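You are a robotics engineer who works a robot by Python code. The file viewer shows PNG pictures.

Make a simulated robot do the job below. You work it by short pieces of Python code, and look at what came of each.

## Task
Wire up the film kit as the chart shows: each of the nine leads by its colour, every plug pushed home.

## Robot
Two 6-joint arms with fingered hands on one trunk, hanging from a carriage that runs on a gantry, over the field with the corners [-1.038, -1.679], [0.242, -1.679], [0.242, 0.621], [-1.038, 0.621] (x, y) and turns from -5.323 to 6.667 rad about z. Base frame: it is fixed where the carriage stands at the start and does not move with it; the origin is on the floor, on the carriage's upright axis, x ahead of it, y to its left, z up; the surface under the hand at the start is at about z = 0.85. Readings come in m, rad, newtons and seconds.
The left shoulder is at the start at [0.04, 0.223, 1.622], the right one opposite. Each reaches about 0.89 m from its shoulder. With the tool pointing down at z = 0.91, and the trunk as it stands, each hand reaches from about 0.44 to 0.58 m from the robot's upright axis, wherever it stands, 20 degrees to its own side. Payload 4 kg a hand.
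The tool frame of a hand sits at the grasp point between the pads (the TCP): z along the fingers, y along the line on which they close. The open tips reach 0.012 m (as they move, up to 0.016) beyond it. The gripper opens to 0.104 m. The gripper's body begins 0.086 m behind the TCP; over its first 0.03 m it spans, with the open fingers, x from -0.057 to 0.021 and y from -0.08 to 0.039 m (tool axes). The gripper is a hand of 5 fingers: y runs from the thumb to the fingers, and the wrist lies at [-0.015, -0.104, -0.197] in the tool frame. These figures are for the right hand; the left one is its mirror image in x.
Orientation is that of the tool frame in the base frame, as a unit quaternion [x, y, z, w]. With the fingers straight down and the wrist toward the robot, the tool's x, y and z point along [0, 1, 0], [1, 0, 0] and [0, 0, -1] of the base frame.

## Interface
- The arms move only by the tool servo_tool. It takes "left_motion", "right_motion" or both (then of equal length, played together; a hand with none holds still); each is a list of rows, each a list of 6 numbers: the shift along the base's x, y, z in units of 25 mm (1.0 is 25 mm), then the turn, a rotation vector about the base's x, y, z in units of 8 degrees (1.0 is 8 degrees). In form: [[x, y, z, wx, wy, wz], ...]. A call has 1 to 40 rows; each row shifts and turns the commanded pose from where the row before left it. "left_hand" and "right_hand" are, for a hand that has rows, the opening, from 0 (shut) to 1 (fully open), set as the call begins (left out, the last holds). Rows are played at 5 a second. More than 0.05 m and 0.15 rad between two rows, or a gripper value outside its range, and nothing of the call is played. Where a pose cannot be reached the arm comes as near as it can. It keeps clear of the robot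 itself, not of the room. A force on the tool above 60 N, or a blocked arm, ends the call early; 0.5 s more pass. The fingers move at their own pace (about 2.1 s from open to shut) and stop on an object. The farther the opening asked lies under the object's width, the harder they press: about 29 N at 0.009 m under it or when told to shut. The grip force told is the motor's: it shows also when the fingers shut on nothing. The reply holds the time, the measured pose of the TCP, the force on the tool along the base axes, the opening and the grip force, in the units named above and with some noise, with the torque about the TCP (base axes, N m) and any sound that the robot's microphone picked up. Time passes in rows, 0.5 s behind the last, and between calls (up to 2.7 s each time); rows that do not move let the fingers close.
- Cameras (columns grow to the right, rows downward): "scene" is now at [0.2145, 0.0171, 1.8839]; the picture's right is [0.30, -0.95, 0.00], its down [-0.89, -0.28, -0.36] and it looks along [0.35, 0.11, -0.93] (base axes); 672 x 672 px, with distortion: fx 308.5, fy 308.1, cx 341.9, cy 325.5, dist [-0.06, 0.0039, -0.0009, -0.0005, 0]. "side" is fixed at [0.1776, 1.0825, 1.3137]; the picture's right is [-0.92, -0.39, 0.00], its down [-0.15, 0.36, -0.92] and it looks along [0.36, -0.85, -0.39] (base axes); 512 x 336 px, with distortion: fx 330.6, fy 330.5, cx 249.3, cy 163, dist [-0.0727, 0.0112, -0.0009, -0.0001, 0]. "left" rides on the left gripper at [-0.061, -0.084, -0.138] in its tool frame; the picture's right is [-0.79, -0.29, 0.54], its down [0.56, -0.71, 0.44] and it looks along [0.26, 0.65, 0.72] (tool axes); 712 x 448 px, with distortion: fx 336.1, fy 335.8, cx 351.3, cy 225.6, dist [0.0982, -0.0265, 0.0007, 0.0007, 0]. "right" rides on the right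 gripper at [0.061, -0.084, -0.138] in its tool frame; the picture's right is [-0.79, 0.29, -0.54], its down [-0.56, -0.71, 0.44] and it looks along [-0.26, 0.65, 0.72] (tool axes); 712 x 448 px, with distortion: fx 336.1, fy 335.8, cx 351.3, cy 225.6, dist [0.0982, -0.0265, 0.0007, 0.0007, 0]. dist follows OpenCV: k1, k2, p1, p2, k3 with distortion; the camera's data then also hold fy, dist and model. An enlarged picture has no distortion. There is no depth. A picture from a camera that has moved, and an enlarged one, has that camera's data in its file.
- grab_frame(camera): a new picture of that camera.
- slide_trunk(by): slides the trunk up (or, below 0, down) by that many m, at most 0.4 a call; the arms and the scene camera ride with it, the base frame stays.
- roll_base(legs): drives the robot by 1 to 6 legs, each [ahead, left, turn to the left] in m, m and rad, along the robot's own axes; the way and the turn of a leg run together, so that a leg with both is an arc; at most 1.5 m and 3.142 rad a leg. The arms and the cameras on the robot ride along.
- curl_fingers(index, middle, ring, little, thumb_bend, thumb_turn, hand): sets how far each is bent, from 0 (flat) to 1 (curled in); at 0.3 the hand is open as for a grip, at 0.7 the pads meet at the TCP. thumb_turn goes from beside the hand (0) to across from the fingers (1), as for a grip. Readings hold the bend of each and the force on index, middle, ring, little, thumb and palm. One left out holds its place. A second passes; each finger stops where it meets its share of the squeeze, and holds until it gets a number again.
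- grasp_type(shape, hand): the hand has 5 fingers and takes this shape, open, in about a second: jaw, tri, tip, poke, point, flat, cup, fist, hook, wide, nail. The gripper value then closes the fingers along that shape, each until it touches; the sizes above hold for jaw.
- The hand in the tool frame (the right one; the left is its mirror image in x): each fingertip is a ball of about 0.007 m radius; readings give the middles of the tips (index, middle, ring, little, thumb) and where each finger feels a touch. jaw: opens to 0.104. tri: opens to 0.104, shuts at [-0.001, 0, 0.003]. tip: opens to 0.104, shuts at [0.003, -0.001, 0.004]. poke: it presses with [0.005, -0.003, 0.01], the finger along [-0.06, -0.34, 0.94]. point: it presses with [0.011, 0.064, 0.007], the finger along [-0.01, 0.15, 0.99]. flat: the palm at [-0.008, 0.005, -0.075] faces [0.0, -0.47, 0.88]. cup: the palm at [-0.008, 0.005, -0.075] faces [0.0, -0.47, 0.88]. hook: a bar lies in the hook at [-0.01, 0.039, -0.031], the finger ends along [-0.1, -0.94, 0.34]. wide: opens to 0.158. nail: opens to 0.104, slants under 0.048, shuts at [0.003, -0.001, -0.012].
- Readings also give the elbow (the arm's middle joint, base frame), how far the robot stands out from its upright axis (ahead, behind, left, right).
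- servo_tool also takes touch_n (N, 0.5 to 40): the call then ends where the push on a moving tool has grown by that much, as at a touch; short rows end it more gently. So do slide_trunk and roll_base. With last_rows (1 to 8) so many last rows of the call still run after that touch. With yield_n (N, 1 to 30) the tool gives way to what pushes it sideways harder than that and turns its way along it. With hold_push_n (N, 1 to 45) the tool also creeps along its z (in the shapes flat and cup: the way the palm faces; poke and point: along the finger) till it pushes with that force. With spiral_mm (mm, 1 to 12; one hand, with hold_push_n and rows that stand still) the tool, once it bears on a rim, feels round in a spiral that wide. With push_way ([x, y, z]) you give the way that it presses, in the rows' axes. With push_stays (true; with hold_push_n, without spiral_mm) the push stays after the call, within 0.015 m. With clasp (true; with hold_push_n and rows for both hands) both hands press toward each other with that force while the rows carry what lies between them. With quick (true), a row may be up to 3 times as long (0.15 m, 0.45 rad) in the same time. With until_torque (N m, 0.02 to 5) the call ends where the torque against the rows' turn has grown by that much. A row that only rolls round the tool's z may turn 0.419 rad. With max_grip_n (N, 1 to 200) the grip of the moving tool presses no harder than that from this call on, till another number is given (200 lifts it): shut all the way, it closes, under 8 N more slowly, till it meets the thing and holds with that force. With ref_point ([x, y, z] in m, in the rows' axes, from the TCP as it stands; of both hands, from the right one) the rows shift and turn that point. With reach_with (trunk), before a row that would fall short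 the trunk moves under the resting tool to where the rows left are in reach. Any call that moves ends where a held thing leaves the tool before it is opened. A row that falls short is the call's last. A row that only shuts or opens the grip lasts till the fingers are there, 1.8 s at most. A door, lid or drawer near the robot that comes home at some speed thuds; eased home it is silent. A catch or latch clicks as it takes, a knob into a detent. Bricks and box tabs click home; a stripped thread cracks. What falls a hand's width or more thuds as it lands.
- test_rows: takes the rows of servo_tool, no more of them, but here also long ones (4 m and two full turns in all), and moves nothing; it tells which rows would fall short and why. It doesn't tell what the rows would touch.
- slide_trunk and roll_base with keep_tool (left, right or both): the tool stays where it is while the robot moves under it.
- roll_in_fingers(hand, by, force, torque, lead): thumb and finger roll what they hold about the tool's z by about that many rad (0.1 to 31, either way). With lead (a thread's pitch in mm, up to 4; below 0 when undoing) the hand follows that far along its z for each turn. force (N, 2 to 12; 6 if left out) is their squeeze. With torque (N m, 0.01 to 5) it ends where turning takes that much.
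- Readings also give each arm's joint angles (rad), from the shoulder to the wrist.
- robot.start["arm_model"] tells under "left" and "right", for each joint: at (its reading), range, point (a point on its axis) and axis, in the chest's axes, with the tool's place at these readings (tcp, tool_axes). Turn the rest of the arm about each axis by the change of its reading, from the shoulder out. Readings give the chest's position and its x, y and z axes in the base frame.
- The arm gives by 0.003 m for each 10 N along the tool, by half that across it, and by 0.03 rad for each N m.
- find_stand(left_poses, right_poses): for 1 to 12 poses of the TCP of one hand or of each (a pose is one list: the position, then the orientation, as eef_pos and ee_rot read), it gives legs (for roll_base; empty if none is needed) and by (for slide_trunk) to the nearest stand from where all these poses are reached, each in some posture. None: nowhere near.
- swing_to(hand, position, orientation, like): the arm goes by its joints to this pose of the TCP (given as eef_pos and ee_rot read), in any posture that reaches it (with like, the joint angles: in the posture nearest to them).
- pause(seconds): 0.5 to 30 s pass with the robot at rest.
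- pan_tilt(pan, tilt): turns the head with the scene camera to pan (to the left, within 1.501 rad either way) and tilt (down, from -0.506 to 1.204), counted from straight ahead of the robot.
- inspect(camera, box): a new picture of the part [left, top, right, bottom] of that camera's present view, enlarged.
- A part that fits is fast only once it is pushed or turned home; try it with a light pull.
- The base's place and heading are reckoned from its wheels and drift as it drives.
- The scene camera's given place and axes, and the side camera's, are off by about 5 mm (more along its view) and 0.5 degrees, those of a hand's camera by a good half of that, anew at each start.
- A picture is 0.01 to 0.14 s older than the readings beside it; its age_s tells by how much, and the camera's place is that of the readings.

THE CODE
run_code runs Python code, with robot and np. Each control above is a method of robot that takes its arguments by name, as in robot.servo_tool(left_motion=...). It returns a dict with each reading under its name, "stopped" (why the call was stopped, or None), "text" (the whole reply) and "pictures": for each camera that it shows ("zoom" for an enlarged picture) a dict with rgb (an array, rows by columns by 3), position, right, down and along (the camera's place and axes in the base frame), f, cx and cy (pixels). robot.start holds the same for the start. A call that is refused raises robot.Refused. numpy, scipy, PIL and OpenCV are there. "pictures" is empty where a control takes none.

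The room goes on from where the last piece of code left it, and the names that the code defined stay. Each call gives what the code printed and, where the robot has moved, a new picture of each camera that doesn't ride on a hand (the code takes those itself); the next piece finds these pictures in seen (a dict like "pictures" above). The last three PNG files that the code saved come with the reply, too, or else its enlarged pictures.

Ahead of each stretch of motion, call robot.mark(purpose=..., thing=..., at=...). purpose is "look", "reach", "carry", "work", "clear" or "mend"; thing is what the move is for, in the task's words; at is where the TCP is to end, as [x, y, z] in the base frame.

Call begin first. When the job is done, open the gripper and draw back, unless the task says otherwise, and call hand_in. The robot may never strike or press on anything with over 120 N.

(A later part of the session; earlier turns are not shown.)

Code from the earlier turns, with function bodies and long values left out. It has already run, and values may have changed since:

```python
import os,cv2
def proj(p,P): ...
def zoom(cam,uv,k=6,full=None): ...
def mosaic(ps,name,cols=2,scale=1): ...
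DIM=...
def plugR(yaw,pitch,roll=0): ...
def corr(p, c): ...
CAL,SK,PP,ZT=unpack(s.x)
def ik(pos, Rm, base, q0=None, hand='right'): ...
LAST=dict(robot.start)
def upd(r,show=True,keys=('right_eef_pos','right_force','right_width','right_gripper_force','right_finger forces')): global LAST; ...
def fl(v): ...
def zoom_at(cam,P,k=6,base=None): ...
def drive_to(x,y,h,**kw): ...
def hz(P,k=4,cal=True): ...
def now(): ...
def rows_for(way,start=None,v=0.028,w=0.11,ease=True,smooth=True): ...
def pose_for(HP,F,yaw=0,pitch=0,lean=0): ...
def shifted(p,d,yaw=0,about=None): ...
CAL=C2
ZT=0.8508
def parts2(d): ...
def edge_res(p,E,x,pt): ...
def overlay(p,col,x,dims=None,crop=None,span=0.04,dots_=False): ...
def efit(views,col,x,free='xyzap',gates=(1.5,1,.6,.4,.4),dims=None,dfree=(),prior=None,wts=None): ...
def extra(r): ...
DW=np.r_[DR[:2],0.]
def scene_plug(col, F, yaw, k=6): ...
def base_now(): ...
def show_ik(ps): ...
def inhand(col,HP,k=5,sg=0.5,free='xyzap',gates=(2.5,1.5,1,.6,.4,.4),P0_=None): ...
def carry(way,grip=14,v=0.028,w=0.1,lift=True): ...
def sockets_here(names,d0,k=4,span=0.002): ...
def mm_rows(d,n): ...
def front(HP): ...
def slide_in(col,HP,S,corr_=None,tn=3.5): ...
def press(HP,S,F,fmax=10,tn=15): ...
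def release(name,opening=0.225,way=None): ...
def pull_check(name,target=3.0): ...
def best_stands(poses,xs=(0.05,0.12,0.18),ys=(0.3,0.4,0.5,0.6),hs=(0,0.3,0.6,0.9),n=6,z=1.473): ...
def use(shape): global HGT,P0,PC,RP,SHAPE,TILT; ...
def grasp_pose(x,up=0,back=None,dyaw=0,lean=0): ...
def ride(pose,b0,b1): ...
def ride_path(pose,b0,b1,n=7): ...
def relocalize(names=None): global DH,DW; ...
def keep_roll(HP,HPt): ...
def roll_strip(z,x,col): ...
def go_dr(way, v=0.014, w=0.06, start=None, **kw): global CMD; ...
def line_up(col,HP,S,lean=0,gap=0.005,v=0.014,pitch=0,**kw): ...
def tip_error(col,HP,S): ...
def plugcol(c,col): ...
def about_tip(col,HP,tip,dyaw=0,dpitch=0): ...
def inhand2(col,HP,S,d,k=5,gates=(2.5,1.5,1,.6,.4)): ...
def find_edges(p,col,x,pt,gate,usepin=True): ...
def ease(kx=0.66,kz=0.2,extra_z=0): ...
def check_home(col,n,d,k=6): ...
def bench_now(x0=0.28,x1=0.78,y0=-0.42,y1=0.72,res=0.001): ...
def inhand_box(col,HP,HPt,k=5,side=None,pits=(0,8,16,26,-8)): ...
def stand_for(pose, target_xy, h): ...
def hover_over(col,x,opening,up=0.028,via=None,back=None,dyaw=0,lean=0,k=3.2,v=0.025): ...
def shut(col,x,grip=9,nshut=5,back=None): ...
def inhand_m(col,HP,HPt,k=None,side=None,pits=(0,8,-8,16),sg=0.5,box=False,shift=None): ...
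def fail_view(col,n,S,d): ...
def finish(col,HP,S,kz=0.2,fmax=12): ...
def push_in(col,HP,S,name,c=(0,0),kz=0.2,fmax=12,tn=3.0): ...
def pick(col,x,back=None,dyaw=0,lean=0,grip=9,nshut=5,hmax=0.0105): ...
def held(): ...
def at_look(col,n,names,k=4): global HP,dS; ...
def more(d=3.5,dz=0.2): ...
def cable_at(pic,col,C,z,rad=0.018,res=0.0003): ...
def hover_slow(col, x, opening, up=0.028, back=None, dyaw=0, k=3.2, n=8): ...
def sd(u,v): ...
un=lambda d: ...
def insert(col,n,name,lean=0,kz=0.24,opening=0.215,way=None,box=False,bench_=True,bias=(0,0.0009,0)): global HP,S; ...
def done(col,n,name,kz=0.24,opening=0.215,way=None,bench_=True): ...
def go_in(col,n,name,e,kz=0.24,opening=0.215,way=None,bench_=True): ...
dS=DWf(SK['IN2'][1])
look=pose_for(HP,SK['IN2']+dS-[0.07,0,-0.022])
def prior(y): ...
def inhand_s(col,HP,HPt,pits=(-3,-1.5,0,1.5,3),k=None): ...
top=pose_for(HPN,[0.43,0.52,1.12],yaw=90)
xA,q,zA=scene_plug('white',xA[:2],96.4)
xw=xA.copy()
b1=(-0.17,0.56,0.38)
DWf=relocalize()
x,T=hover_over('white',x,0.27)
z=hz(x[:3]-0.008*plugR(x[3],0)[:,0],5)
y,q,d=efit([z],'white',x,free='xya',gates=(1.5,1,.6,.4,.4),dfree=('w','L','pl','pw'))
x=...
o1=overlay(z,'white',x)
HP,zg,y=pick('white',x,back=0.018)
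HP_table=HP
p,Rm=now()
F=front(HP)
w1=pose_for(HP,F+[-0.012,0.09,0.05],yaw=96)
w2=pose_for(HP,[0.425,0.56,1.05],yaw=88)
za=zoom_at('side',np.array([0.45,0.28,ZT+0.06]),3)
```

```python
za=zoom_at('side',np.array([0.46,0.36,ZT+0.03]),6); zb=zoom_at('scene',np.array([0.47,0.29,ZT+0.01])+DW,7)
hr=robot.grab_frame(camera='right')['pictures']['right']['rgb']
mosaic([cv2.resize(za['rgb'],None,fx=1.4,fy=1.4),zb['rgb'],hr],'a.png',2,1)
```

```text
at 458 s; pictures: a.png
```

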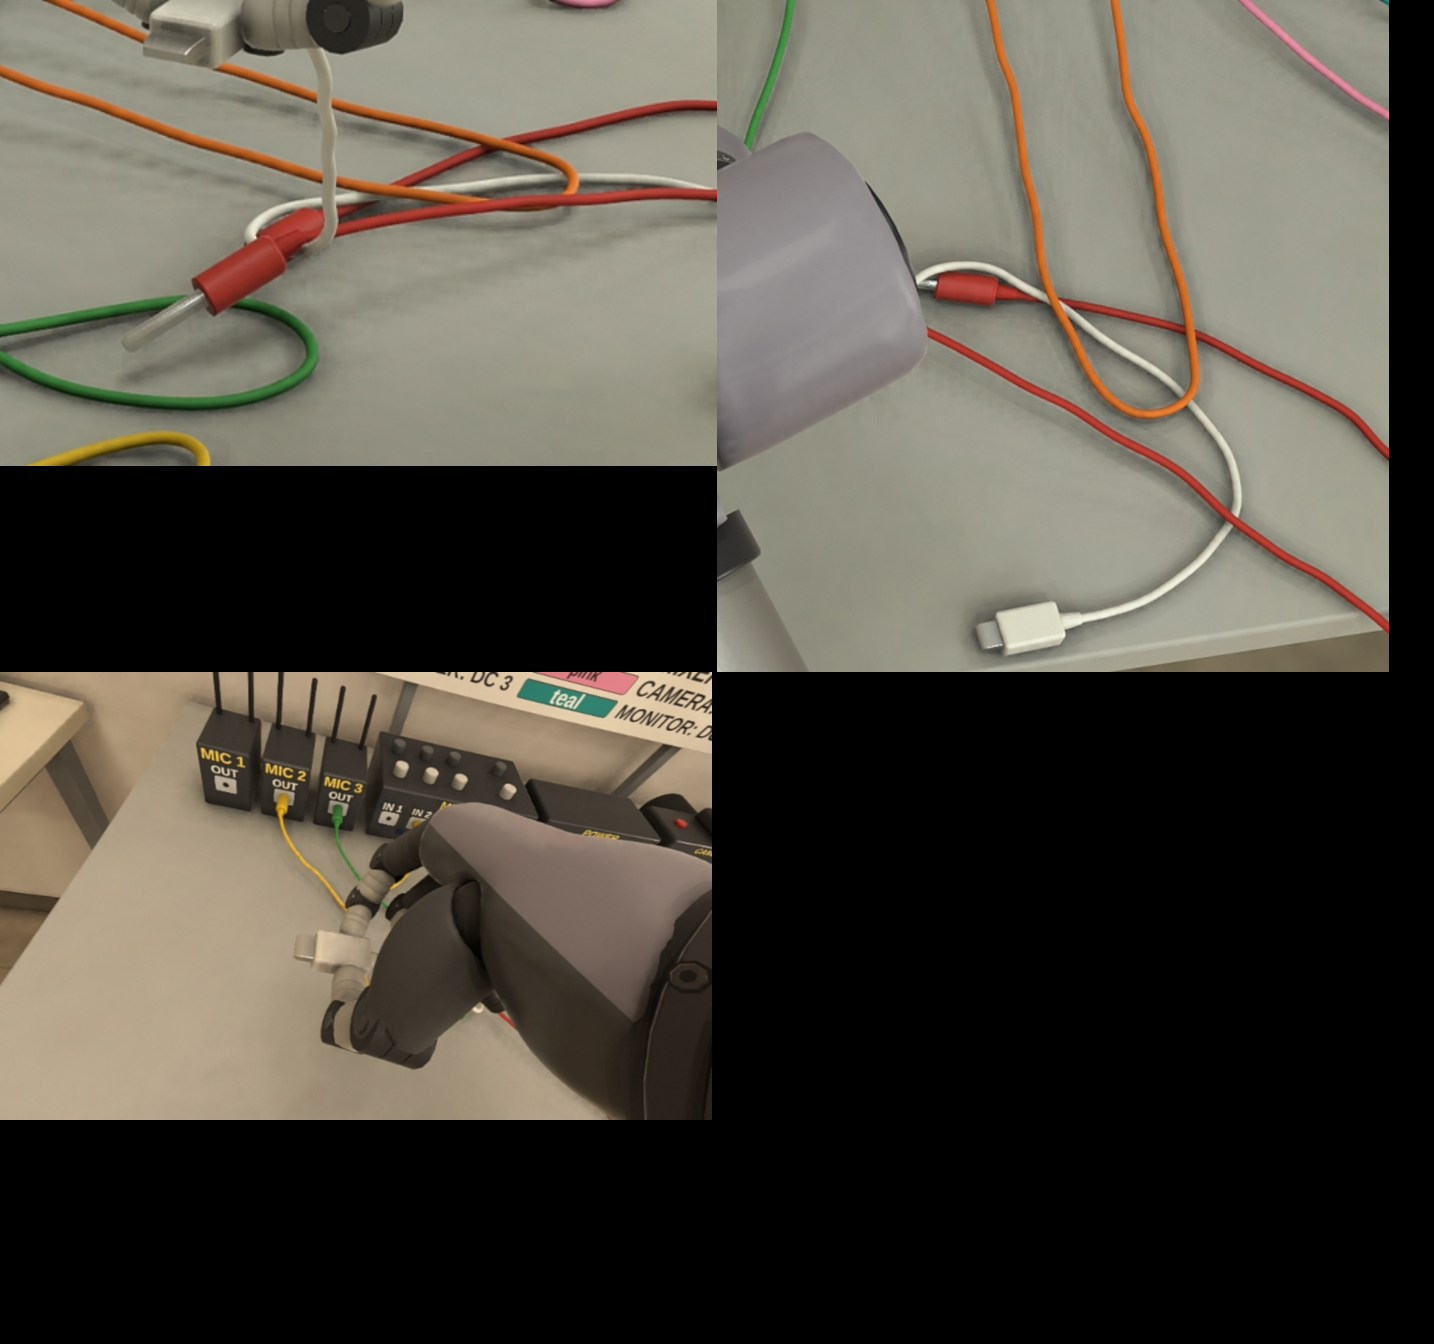

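```python
HPc,z,xx=inhand_m('white',HP,HP_table,box=True,pits=(0,6,12,-6))
for P,yw,pt in [([0.42,0.44,1.17],80,0),([0.43,0.34,1.27],70,0),([0.43,0.34,1.27],70,20),([0.43,0.30,1.32],60,20),([0.43,0.30,1.32],40,20),([0.43,0.30,1.32],40,35)]:
    print(P,yw,pt,end=' '); show_ik([pose_for(HP,P,yaw=yw,pitch=pt)])
mosaic([overlay(z,'white',xx)],'a.png',1,0.8)
```

```text
in hand [86.8  0.1  0.2] [([172, 15, 83], 0.054, 210)] back 19.0 off [-0.2  0.2  0.8] others [(208, [86.8, 0.1]), (205, [86.7, -0.0]), (203, [86.7, -0.0])]
[0.42, 0.44, 1.17] 80 0 [ 0.15  0.25  0.    2.14 -0.01 -1.66  0.97] 0.0
[0.43, 0.34, 1.27] 70 0 [ 0.07  1.    0.    2.3   0.54 -1.69  1.59] 0.0
[0.43, 0.34, 1.27] 70 20 [-0.21  1.29  0.    2.3   0.53 -1.2   2.07] 0.152
[0.43, 0.3, 1.32] 60 20 [-0.01  1.26  0.    2.34  0.6  -1.55  2.12] 0.229
[0.43, 0.3, 1.32] 40 20 [-0.03  1.17  0.    2.41  0.43 -1.75  2.37] 0.056
[0.43, 0.3, 1.32] 40 35 [-0.21  1.14  0.    2.42  0.16 -1.54  2.59] 0.13
at 458 s; pictures: a.png
```

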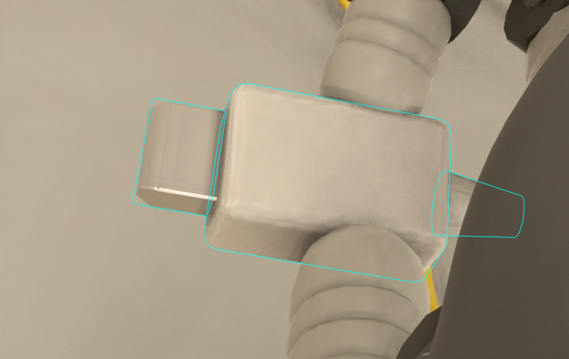

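```python
w1=pose_for(HP,[0.425,0.49,1.13],yaw=82); w2=pose_for(HP,[0.425,0.38,1.22],yaw=72); show_ik([w1,w2])
robot.mark(purpose='carry',thing='white lead out from under the red and orange leads',at=fl(w2[0]))
r=carry([w1,w2],v=0.022,lift=False); print(held()); bench_now(y0=-0.2,y1=0.7,res=0.0008)
za=zoom_at('side',np.array([0.45,0.28,ZT+0.1]),2.5); mosaic([za['rgb']],'a.png',1,1.8)
```

```text
[ 0.17  0.04  0.    2.   -0.17 -1.52  0.85] 0.0
[ 0.15  0.55  0.    2.24  0.18 -1.78  1.25] 0.0
t 462.0 stop None eef_pos=[0.4211, 0.3607, 1.2043] force=[0.3, -0.5, -0.3] width=0.0116 gripper_force=6.6 finger forces=[6.2, 0.0, 0.0, 0.1, 6.1, 0.0]
True
at 467 s; pictures: scene, side, top.png, a.png
```

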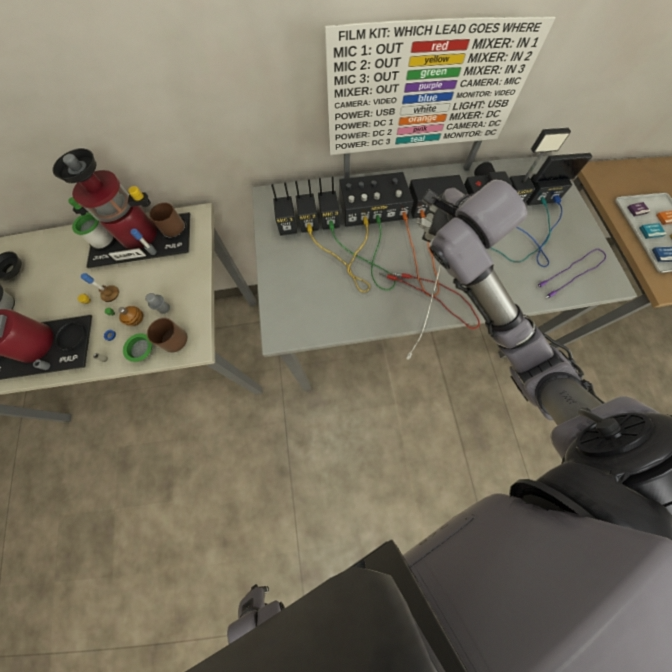

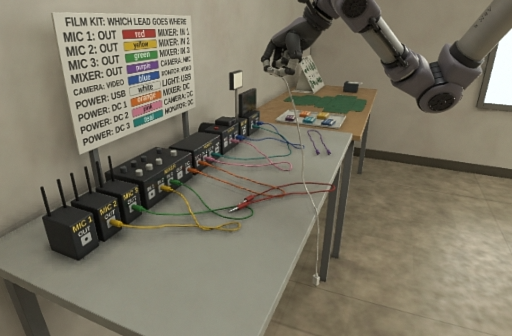

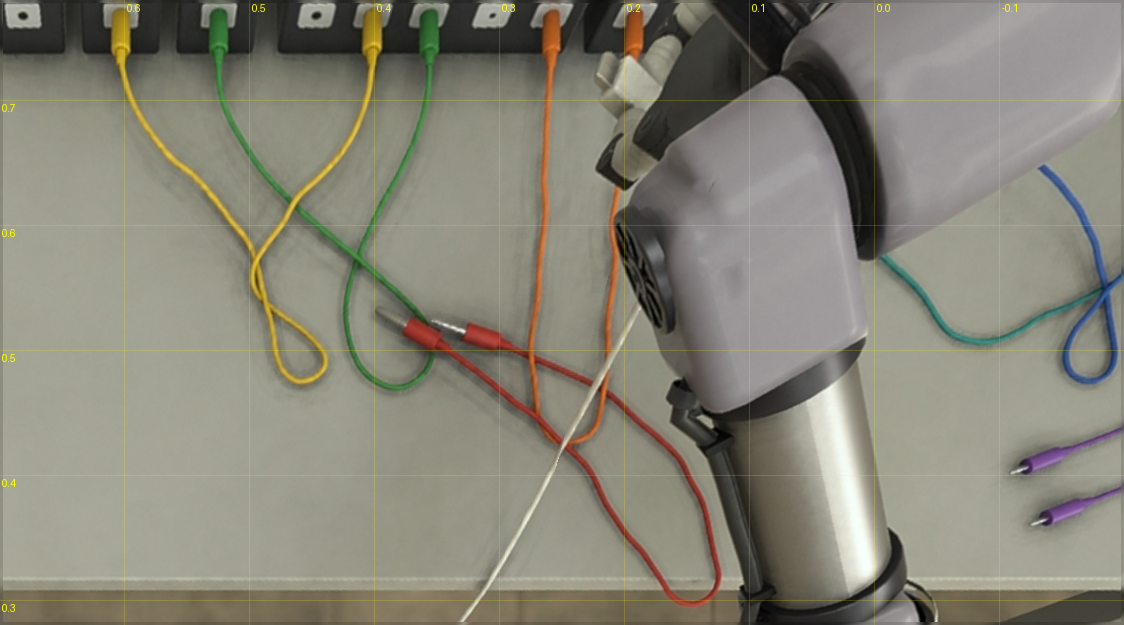

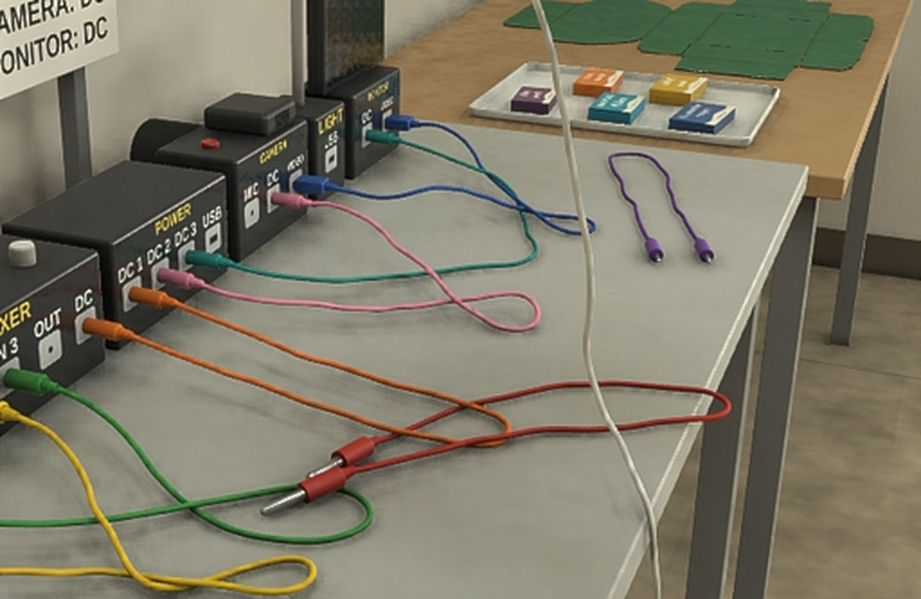

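```python
def ray(p,uv):
    d=np.array(p['along'])+np.array(p['right'])*(uv[0]-p['cx'])/p['f']+np.array(p['down'])*(uv[1]-p['cy'])/p['f']; return np.array(p['position']),d/np.linalg.norm(d)
za=zoom('side',(317,278),6); zb=zoom('scene',(410,354),6)
mosaic([za['rgb'],cv2.resize(zb['rgb'],(336,336))],'a.png',2,1)
o1,d1=ray(za,(za['rgb'].shape[1]/2,za['rgb'].shape[0]/2)); o2,d2=ray(zb,(336,336))
t=np.linalg.lstsq(np.c_[d1,-d2],o2-o1,rcond=None)[0]; print(o1+d1*t[0],o2+d2*t[1],front(HP))
b0=base_now()
for P,yw,pt in [([0.42,0.36,1.33],55,20),([0.42,0.36,1.42],40,45),([0.42,0.36,1.50],30,65),([0.42,0.36,1.58],25,75),([0.42,0.36,1.58],45,75),([0.42,0.36,1.58],10,75)]:
    q,e=ik(*pose_for(HP,P,yaw=yw,pitch=pt),b0); print(P,yw,pt,q.round(2),round(e,3))
print(robot.start.keys()); print(LAST.keys())
```

```text
[0.2896 0.3057 0.6154] [0.3005 0.3046 0.6183] [0.4263 0.3786 1.2173]
[0.42, 0.36, 1.33] 55 20 [-0.    1.17  0.    2.47  0.53 -1.61  2.21] 0.024
[0.42, 0.36, 1.42] 40 45 [ 0.27  0.7   0.    2.51  0.11 -1.83  2.18] 0.045
[0.42, 0.36, 1.5] 30 65 [ 0.46  0.4   0.    2.5  -0.25 -1.76  2.11] 0.0
[0.42, 0.36, 1.58] 25 75 [ 0.72  0.22  0.    2.41 -0.46 -1.73  1.97] 0.0
[0.42, 0.36, 1.58] 45 75 [ 0.36  1.08  0.    2.51  0.23 -1.45  2.77] 0.074
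[0.42, 0.36, 1.58] 10 75 [ 0.77 -0.03  0.    2.26 -0.9  -1.57  1.9 ] 0.0
dict_keys(['stopped', 'text', 'time_s', 'left_eef_pos', 'left_ee_rot', 'left_force', 'left_torque', 'left_width', 'left_gripper_force', 'left_shape', 'left_bend', 'left_finger forces', 'left_fingertips', 'left_joint angles', 'left_elbow', 'right_eef_pos', 'right_ee_rot', 'right_force', 'right_torque', 'right_width', 'right_gripper_force', 'right_shape', 'right_bend', 'right_finger forces', 'right_fingertips', 'right_joint angles', 'right_elbow', 'trunk travel left (down, up)', 'robot x, y, heading', 'stands out', 'chest position', 'chest axes', 'head pan, tilt', 'pictures', 'arm_model'])
dict_keys(['stopped', 'text', 'time_s', 'left_eef_pos', 'left_ee_rot', 'left_force', 'left_torque', 'left_width', 'left_gripper_force', 'left_shape', 'left_bend', 'left_finger forces', 'left_fingertips', 'left_joint angles', 'left_elbow', 'right_eef_pos', 'right_ee_rot', 'right_force', 'right_torque', 'right_width', 'right_gripper_force', 'right_shape', 'right_bend', 'right_finger forces', 'right_fingertips', 'right_touch', 'right_joint angles', 'right_elbow', "right joints allow a turn about the tool's z of", 'trunk travel left (down, up)', 'robot x, y, heading', 'stands out', 'chest position', 'chest axes', 'head pan, tilt', 'pictures'])
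at 467 s; pictures: a.png
```

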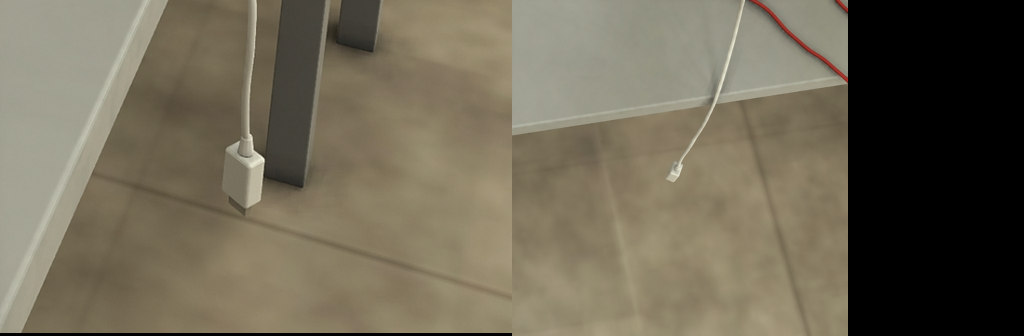

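```python
print(LAST['trunk travel left (down, up)'],LAST['stands out'])
up=[pose_for(HP,P,yaw=yw,pitch=pt) for P,yw,pt in [([0.46,0.35,1.31],42,15),([0.48,0.34,1.44],15,40),([0.46,0.34,1.585],0,58)]]
show_ik(up)
rows=rows_for(up,v=0.028,w=0.1); print(len(rows),robot.test_rows(right_motion=rows)['text'])
for b2 in [(-0.12,0.24,0.3),(-0.05,0.28,0.2),(0.0,0.3,0.1)]:
    hi=ride(up[-1],b0,b2); print(b2,(hi[0]+hi[1]@HP[0]).round(3))
    for P,yw,pt in [([0.47,-0.02,1.42],-5,35),([0.48,-0.10,1.22],0,8),([0.48,-0.16,1.0],0,0)]:
        q,e=ik(*pose_for(HP,P,yaw=yw,pitch=pt),b2+(1.473,)); print('  ',P,yw,pt,q.round(2),round(e,3))
best_stands([pose_for(HP,SK['LUSB']-[0.075,0,-0.02]),pose_for(HP,SK['LUSB'])],xs=(0.08,0.12,0.16,0.2),ys=(0.1,0.17,0.24,0.3),hs=(-0.1,0.05,0.2,0.35),n=8)
```

```text
[-0.646, 0.154] [0.514, 0.157, 0.455, 0.482]
[ 0.37  0.48  0.    2.21 -0.03 -2.    1.63] 0.0
[ 0.67  0.22  0.    2.11 -0.58 -1.95  1.79] 0.0
[ 0.98  0.05  0.    1.97 -1.   -1.81  1.81] 0.0
20 every row is in reach
right fingertips at the last pose, as now bent (base frame): [[0.449, 0.329, 1.571], [0.401, 0.347, 1.568], [0.391, 0.353, 1.553], [0.383, 0.361, 1.54], [0.449, 0.356, 1.572]]
(-0.12, 0.24, 0.3) [ 0.493 -0.031  1.585]
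   [0.47, -0.02, 1.42] -5 35 [ 0.69  0.01  0.    2.04 -1.02 -2.    1.75] 0.0
   [0.48, -0.1, 1.22] 0 8 [ 0.3   0.34  0.    1.9  -0.48 -2.01  1.95] 0.077
   [0.48, -0.16, 1.0] 0 0 [ 0.14  0.38  0.    1.41 -0.31 -1.6   2.18] 0.0
(-0.05, 0.28, 0.2) [ 0.533 -0.051  1.585]
   [0.47, -0.02, 1.42] -5 35 [ 0.65 -0.07  0.    2.22 -1.07 -2.    1.57] 0.0
   [0.48, -0.1, 1.22] 0 8 [ 0.18  0.32  0.    2.07 -0.49 -2.01  1.88] 0.086
   [0.48, -0.16, 1.0] 0 0 [ 0.02  0.38  0.    1.57 -0.31 -1.59  2.13] 0.0
(0.0, 0.3, 0.1) [ 0.547 -0.088  1.585]
   [0.47, -0.02, 1.42] -5 35 [ 0.63 -0.22  0.    2.32 -1.14 -1.94  1.42] 0.0
   [0.48, -0.1, 1.22] 0 8 [ 0.17  0.24  0.    2.15 -0.55 -2.01  1.76] 0.057
   [0.48, -0.16, 1.0] 0 0 [-0.03  0.33  0.    1.64 -0.36 -1.56  2.06] 0.0
(0.66, 0.2, 0.3, 0.2, [[-0.2, 0.4, 1.5, -0.3, -1.4, 2.3], [0.1, 0.3, 1.1, -0.4, -1.2, 2.3]])
(0.63, 0.2, 0.17, 0.05, [[-0.0, -0.1, 1.4, -0.8, -1.3, 2.2], [0.2, -0.1, 1.0, -0.8, -1.3, 2.3]])
(0.62, 0.2, 0.24, 0.05, [[-0.0, 0.1, 1.4, -0.6, -1.3, 2.1], [0.2, 0.1, 1.0, -0.7, -1.2, 2.2]])
(0.6, 0.2, 0.24, 0.2, [[-0.2, 0.2, 1.5, -0.5, -1.4, 2.3], [0.1, 0.2, 1.2, -0.5, -1.3, 2.3]])
(0.6, 0.16, 0.24, 0.2, [[-0.0, 0.2, 1.4, -0.5, -1.4, 2.2], [0.2, 0.2, 1.0, -0.5, -1.2, 2.3]])
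(0.58, 0.2, 0.3, 0.05, [[-0.0, 0.2, 1.4, -0.5, -1.3, 2.1], [0.3, 0.2, 1.0, -0.6, -1.2, 2.2]])
(0.58, 0.16, 0.17, 0.2, [[0.0, 0.1, 1.4, -0.6, -1.4, 2.3], [0.3, 0.1, 1.0, -0.6, -1.3, 2.3]])
(0.57, 0.2, 0.17, 0.2, [[-0.1, 0.0, 1.5, -0.7, -1.4, 2.3], [0.1, 0.1, 1.2, -0.6, -1.4, 2.3]])
at 467 s; pictures: scene, side
```

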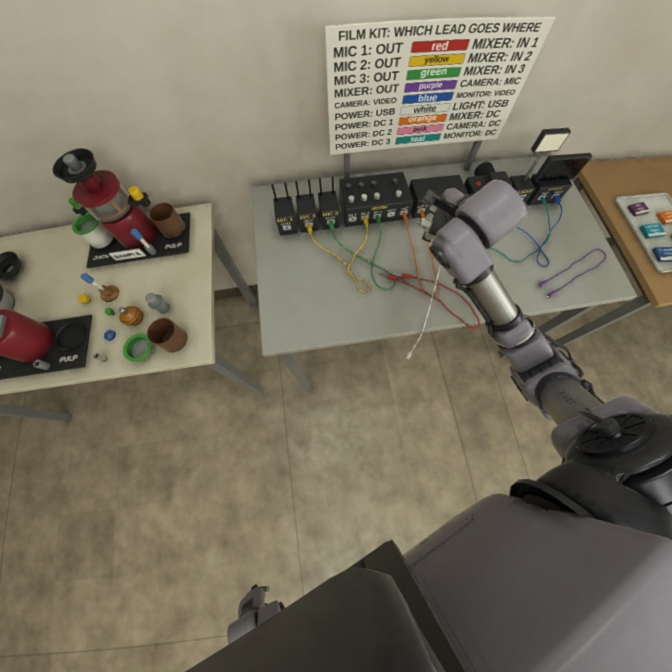

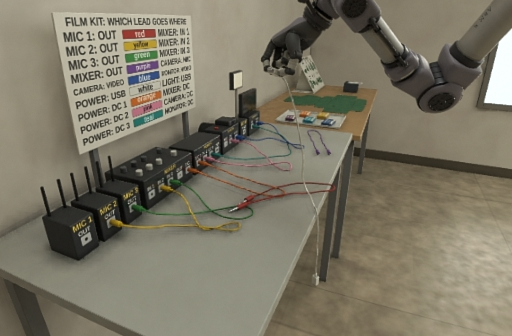

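```python
up=[pose_for(HP,P,yaw=yw,pitch=pt) for P,yw,pt in [([0.455,0.345,1.31],42,21),([0.465,0.335,1.44],17,47),([0.445,0.335,1.595],2,65)]]
show_ik(up)
robot.mark(purpose='mend',thing='lift the hanging white plug back over the bench',at=fl(up[-1][0]))
r=carry(up,v=0.024,w=0.09,lift=False); print(held(),extra(r))
za=zoom_at('side',np.array([0.40,0.33,ZT+0.06]),4); mosaic([za['rgb']],'a.png',1,1.5)
```

```text
[ 0.24  0.62  0.    2.29  0.1  -1.88  1.84] 0.0
[ 0.56  0.28  0.    2.23 -0.5  -1.88  1.9 ] 0.0
[ 0.93  0.06  0.    2.07 -0.96 -1.74  1.85] 0.0
t 472.4 stop None eef_pos=[0.4484, 0.3363, 1.5759] force=[0.6, 0.3, -0.8] width=0.0115 gripper_force=6.2 finger forces=[5.6, 0.1, 0.0, 0.1, 5.5, 0.1]
True []
at 473 s; pictures: scene, side, a.png
```

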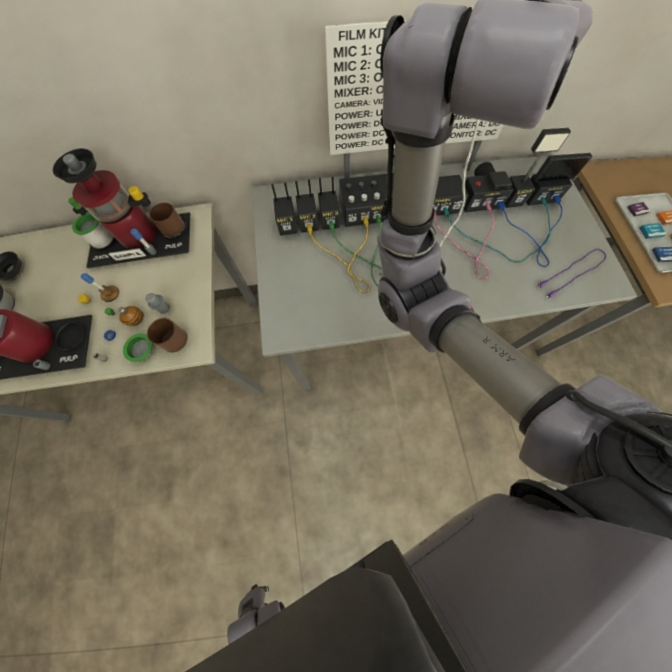

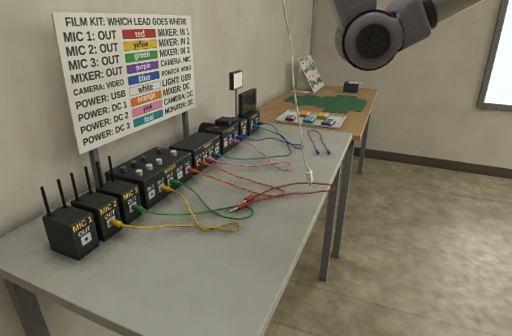

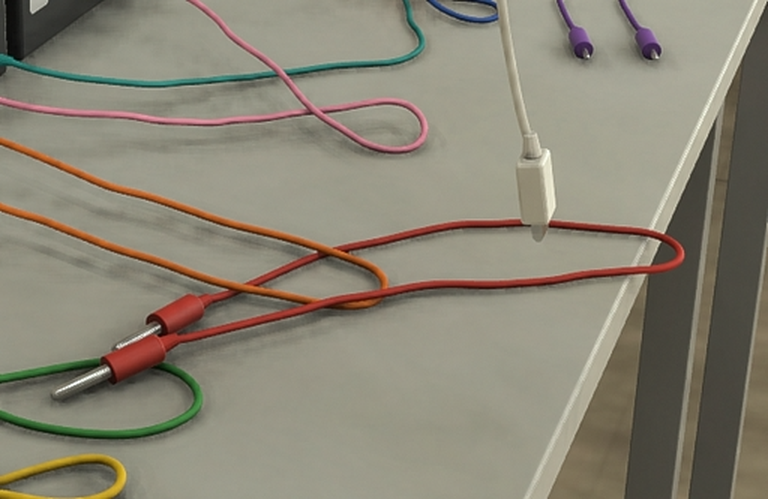

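```python
b0=base_now(); F=front(HP); b2=stand_for((F,None),np.array([0.437,0.05])+DW[:2],0.3); print(b2)
robot.mark(purpose='carry',thing='first white plug to LIGHT USB',at=fl(ride(now(),b0,b2)[0]))
drive_to(*b2); print(held(),front(HP))
def hang():
    za=corr(zoom_at('side',np.array([0.41,0.05,ZT+0.08]),5),CAL['side']); return za
za=hang(); im=za['rgb'].copy()
for xx in (0.35,0.40,0.45):
    for zz in (ZT,ZT+0.05,ZT+0.1):
        uv=proj(za,np.array([xx,0.05,zz]))[0]; cv2.circle(im,(int(uv[0]),int(uv[1])),2,(0,255,255),-1)
mosaic([im],'a.png',1,1.5)
```

```text
(-0.16495887231225637, 0.3242996010694589, 0.3)
t 477.5 stop None eef_pos=[0.439, 0.0482, 1.5764] force=[0.4, -0.6, 0.5] width=0.0116 robot x, y, heading=[-0.1638, 0.3227, 0.305]
True [0.4353 0.0507 1.5985]
at 478 s; pictures: scene, side, a.png
```

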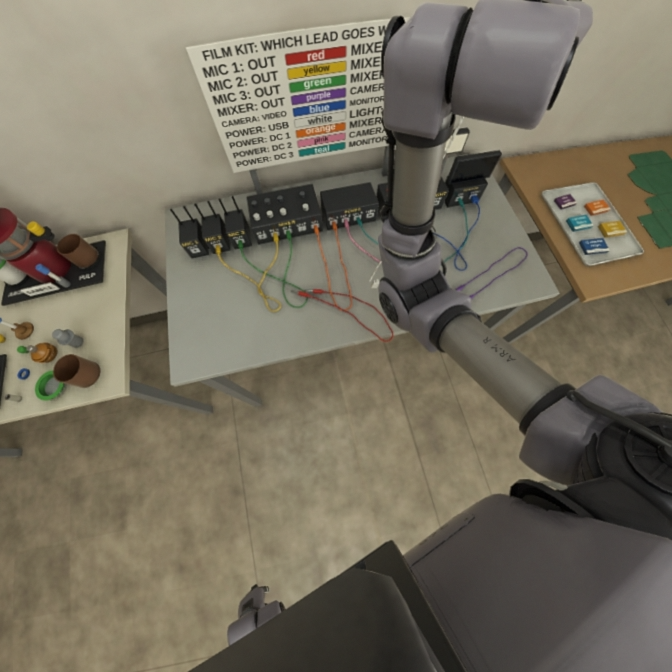

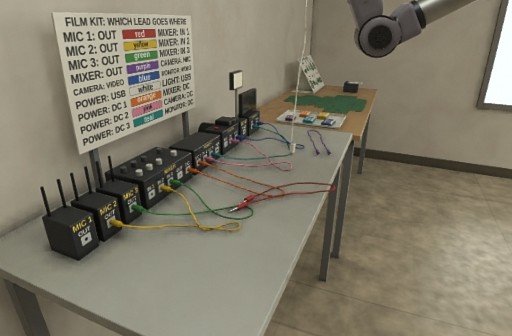

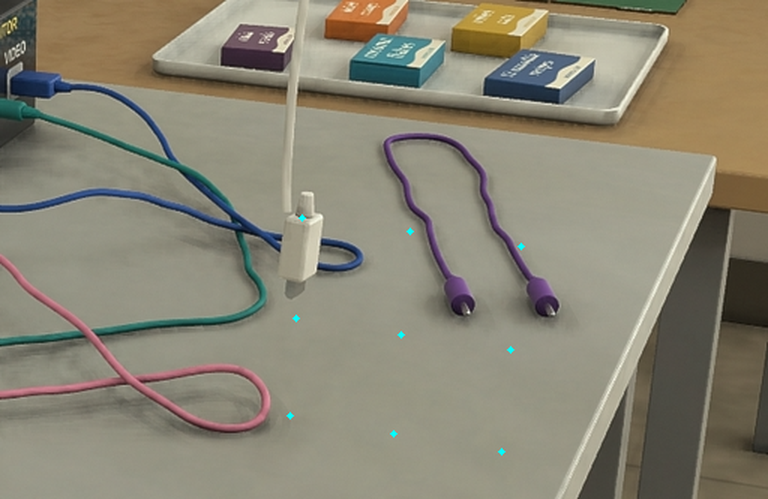

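```python
ims=[]
for dt in (3.0,0.5,0.5):
    upd(robot.pause(seconds=dt),False)
    za=hang(); im=za['rgb'].copy()
    for xx in (0.35,0.40,0.45):
        for zz in (ZT,ZT+0.05,ZT+0.1):
            uv=proj(za,np.array([xx,0.05,zz]))[0]; cv2.circle(im,(int(uv[0]),int(uv[1])),2,(0,255,255),-1)
    zb=shifted(corr(zoom_at('scene',np.array([0.41,0.07,ZT+0.06])+DW,6),CAL['scene']),-DW); im2=zb['rgb'].copy()
    for xx in (0.35,0.40,0.45):
        for yy in (0,0.05,0.1,0.15):
            uv=proj(zb,np.array([xx,yy,ZT+0.06]))[0]; cv2.circle(im2,(int(uv[0]),int(uv[1])),4,(0,255,255),-1)
    ims+=[im,cv2.resize(im2,(336,336))]
mosaic(ims[::2]+ims[1::2],'a.png',3,0.85)
```

```text
at 485 s; pictures: scene, side, a.png
```

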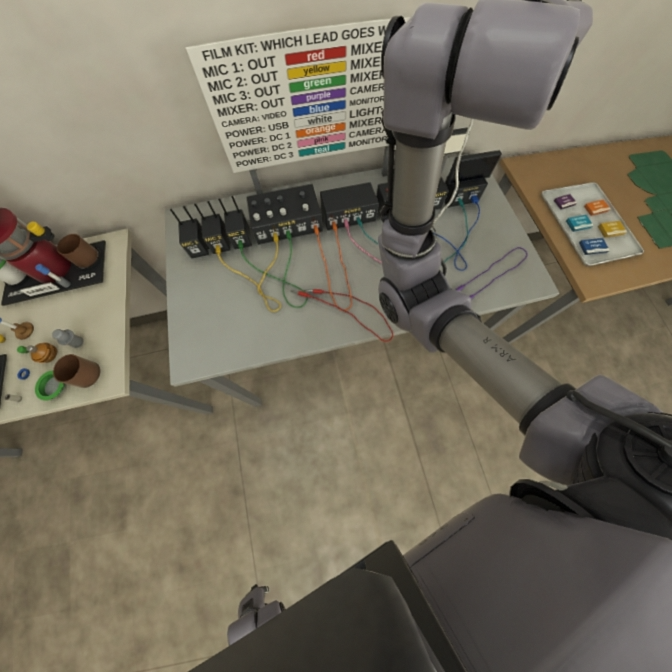

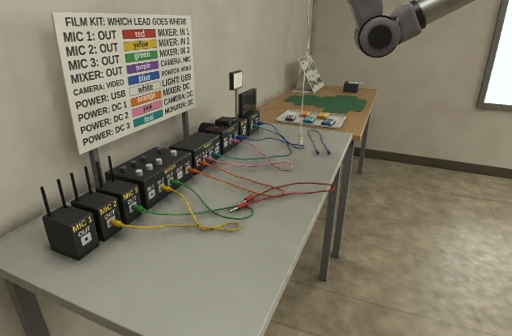

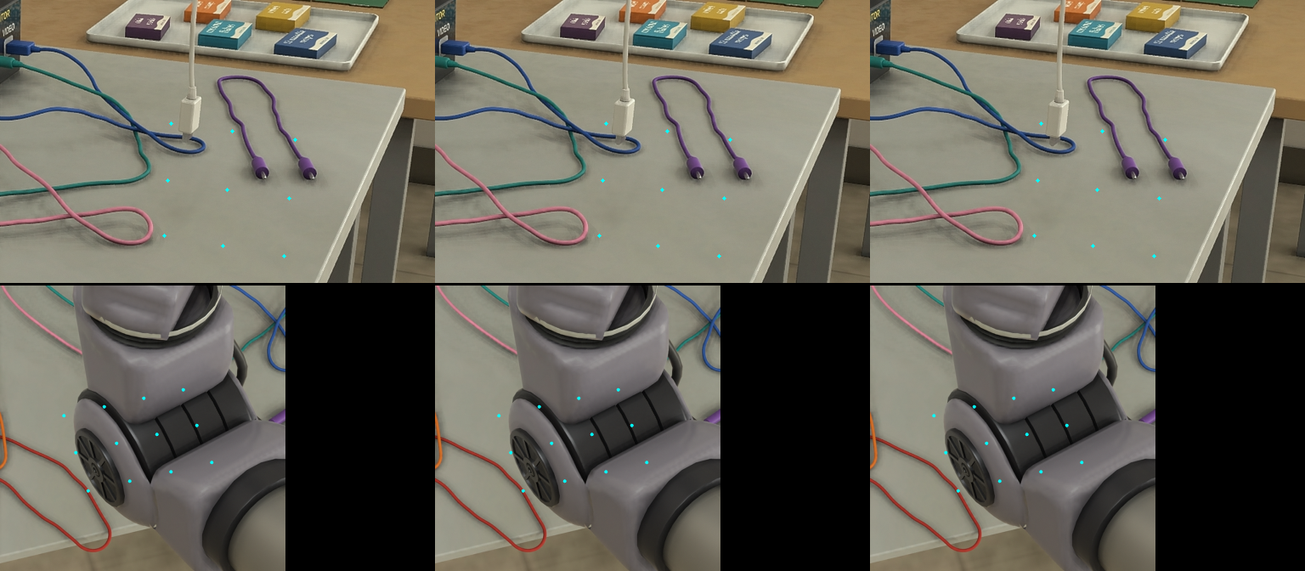

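```python
dn=[pose_for(HP,P,yaw=yw,pitch=pt) for P,yw,pt in [([0.408,0.045,1.512],-2,58),([0.45,0.0,1.41],-4,42),([0.495,-0.06,1.25],-2,20),([0.51,-0.11,1.08],0,0)]]
show_ik(dn); b3=(0.16,0.24,0.2); print(ik(*dn[-1],b3+(1.473,)))
robot.mark(purpose='carry',thing='first white plug to LIGHT USB',at=fl(dn[-1][0]))
r=carry(dn,v=0.02,w=0.08,lift=False); print(held(),extra(r))
za=zoom_at('side',np.array([0.45,0.0,ZT+0.06]),4); mosaic([za['rgb']],'a.png',1,1.5); bench_now(y0=-0.42,y1=0.5,res=0.0008)
```

```text
[ 0.71  0.08  0.    2.23 -0.94 -1.83  1.84] 0.0
[ 0.54  0.33  0.    2.09 -0.66 -1.96  2.02] 0.0
[ 0.37  0.51  0.    1.79 -0.3  -1.89  2.15] 0.0
[ 0.39  0.49  0.    1.26 -0.24 -1.64  2.04] 0.0
(array([-0.4073,  0.0948,  0.    ,  2.2909, -0.6274, -1.8576,  1.9909]), 1.3453630512746175e-10)
t 491.8 stop None eef_pos=[0.4917, -0.1097, 1.0677] force=[0.0, 0.2, 0.5] width=0.0116 gripper_force=6.2 finger forces=[5.9, 0.1, 0.1, 0.0, 6.0, 0.0]
True []
at 492 s; pictures: scene, side, a.png, top.png
```

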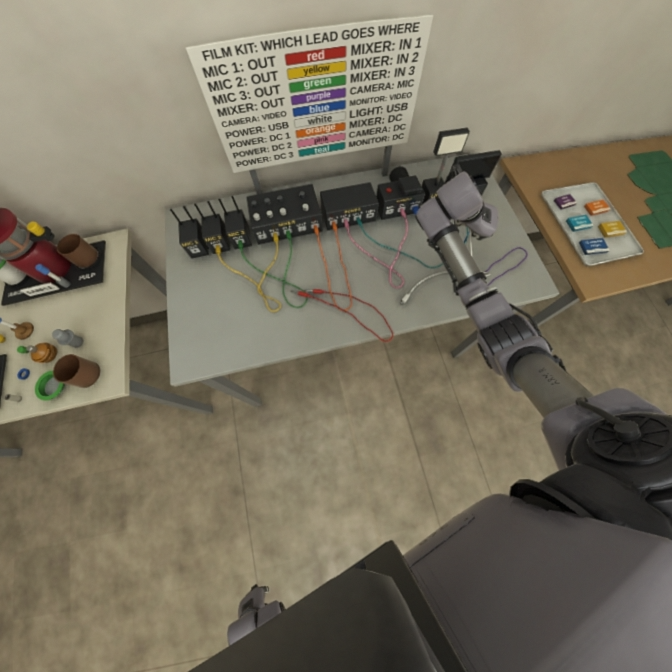

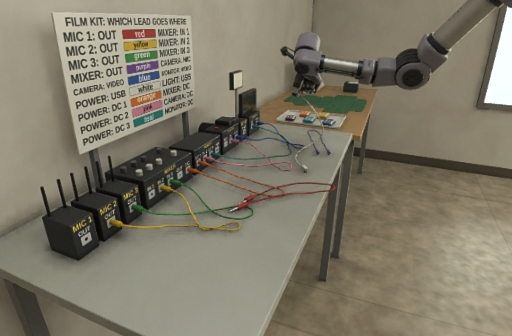

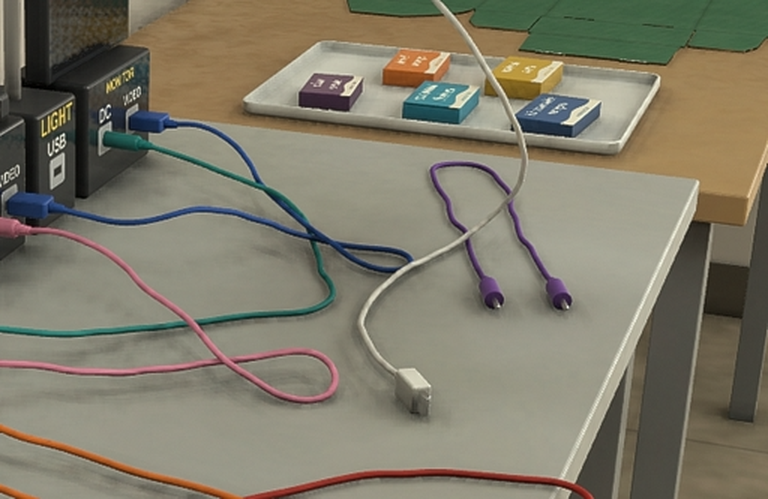

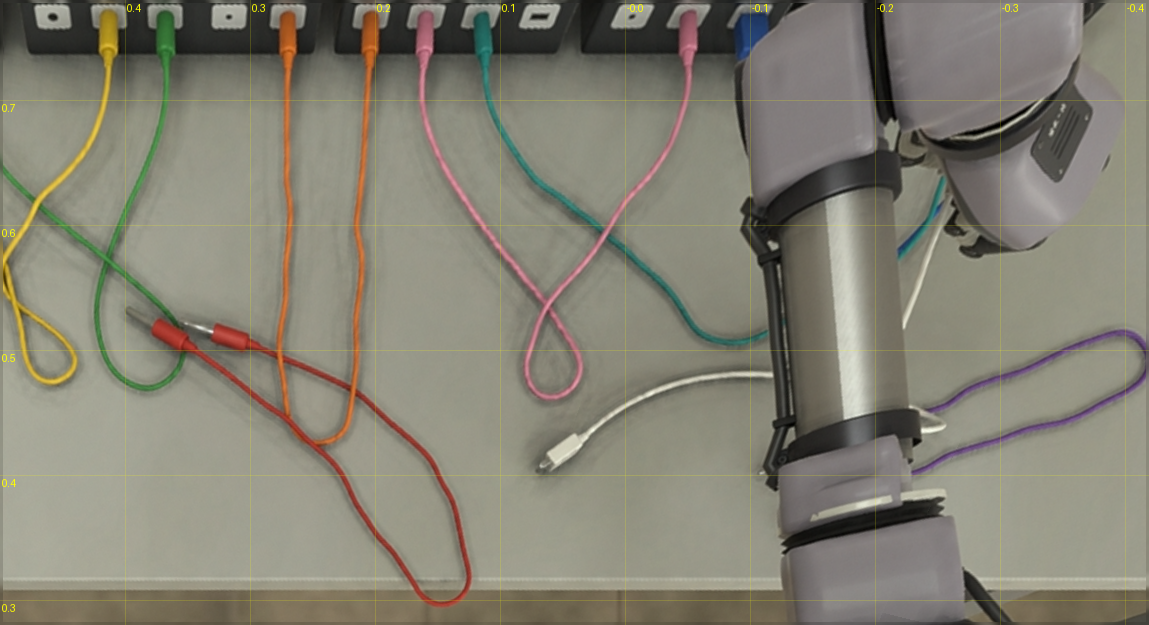

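```python
b3=(0.15,0.24,0.18)
drive_to(*b3,keep_tool='right'); print(held(),LAST['stopped']); DWf=relocalize(); dS=DWf(SK['LUSB'][1])
look=pose_for(HP,SK['LUSB']+dS-[0.069,0,-0.02]); p,Rm=now()
r=carry([(p*0.4+look[0]*0.6+[0,0,0.025],look[1]),look],lift=False,v=0.024); print(held())
HP,z,x=inhand_m('white',HP,HP_table,box=True,pits=(0,6,12,-6)); dS,T=sockets_here(('LUSB',),dS,4)
mosaic([overlay(z,'white',x,crop=408,span=0.03),robot.grab_frame(camera='right')['pictures']['right']['rgb'][20:428,100:508],np.vstack(T)],'a.png',3,0.9); bench_now(y0=-0.42,y1=0.5,res=0.0008)
```

```text
t 499.0 stop None eef_pos=[0.4899, -0.1089, 1.0672] force=[-0.4, 0.2, -0.1] width=0.0115 robot x, y, heading=[0.1414, 0.2386, 0.175]
True None
Traceback (most recent call last):
  File "code136", line 2, in <module>
    drive_to(*b3,keep_tool='right'); print(held(),LAST['stopped']); DWf=relocalize(); dS=DWf(SK['LUSB'][1])
                                                                        ~~~~~~~~~~^^
  File "code50", line 29, in relocalize
    Y=onplane(z_,proj(z_,X)[0],SK[n][2]); pts.append((SK[n],Y))
  File "code3", line 24, in onplane
    v=ray(p,uv); o=np.array(p['position']); return o+v*(val-o[ax])/v[ax]
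                                                     ~^^~~~~~~~~~~
TypeError: can't multiply sequence by non-int of type 'numpy.float64'
at 499 s; pictures: scene, side, 1895_zoom.png
```

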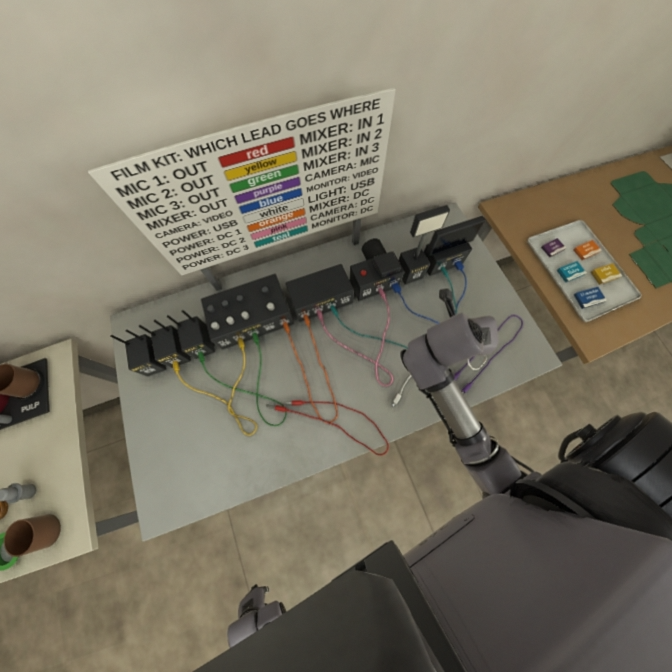

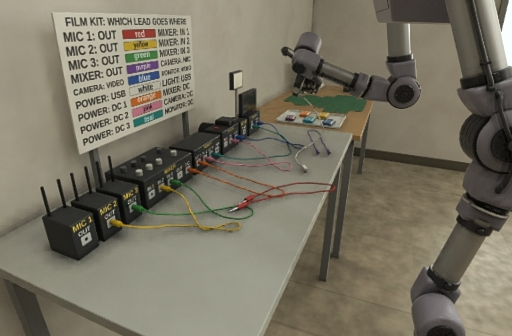

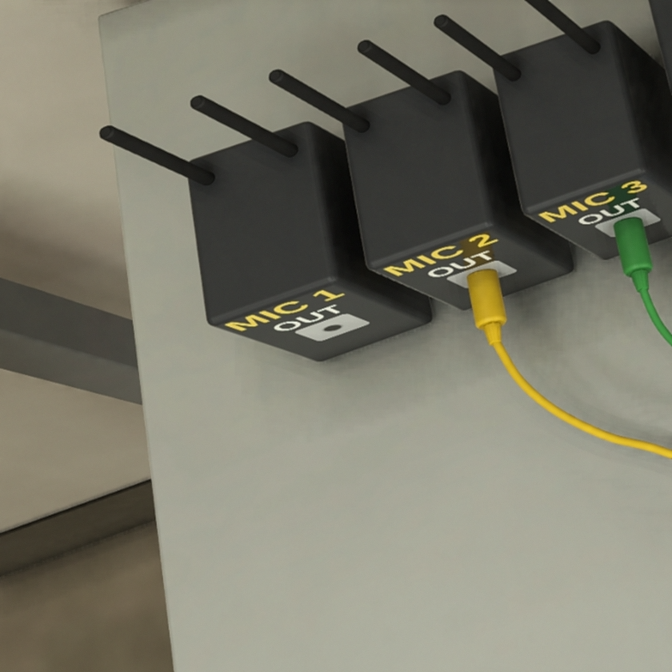

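```python
import linecache, re
src=''.join(linecache.getlines('code3')); m=re.search(r'def ray\(.*?(?=\n\S)',src,re.S); print(m.group(0)); exec(m.group(0),globals())
# make sure no later piece had redefined it
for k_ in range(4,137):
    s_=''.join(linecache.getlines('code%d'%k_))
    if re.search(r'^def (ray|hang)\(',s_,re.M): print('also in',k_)
DWf=relocalize(); dS=DWf(SK['LUSB'][1])
look=pose_for(HP,SK['LUSB']+dS-[0.069,0,-0.02]); p,Rm=now()
r=carry([(p*0.4+look[0]*0.6+[0,0,0.025],look[1]),look],lift=False,v=0.024); print(held())
HP,z,x=inhand_m('white',HP,HP_table,box=True,pits=(0,6,12,-6)); dS,T=sockets_here(('LUSB',),dS,4)
mosaic([overlay(z,'white',x,crop=408,span=0.03),robot.grab_frame(camera='right')['pictures']['right']['rgb'][20:428,100:508],np.vstack(T)],'a.png',3,0.9); bench_now(y0=-0.42,y1=0.5,res=0.0008)
```

```text
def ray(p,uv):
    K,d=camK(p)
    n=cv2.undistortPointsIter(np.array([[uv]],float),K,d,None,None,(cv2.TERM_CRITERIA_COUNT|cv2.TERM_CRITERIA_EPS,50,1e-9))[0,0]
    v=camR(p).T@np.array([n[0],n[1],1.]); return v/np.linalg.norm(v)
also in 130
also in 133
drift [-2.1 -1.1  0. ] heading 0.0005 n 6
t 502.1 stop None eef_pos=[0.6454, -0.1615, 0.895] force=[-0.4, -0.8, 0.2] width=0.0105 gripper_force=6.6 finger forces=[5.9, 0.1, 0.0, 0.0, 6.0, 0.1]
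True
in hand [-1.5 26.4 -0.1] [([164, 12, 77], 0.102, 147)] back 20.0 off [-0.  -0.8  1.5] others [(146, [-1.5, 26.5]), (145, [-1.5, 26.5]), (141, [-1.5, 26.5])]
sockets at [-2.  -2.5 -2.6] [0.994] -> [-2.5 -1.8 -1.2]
at 502 s; pictures: scene, side, a.png, top.png
```

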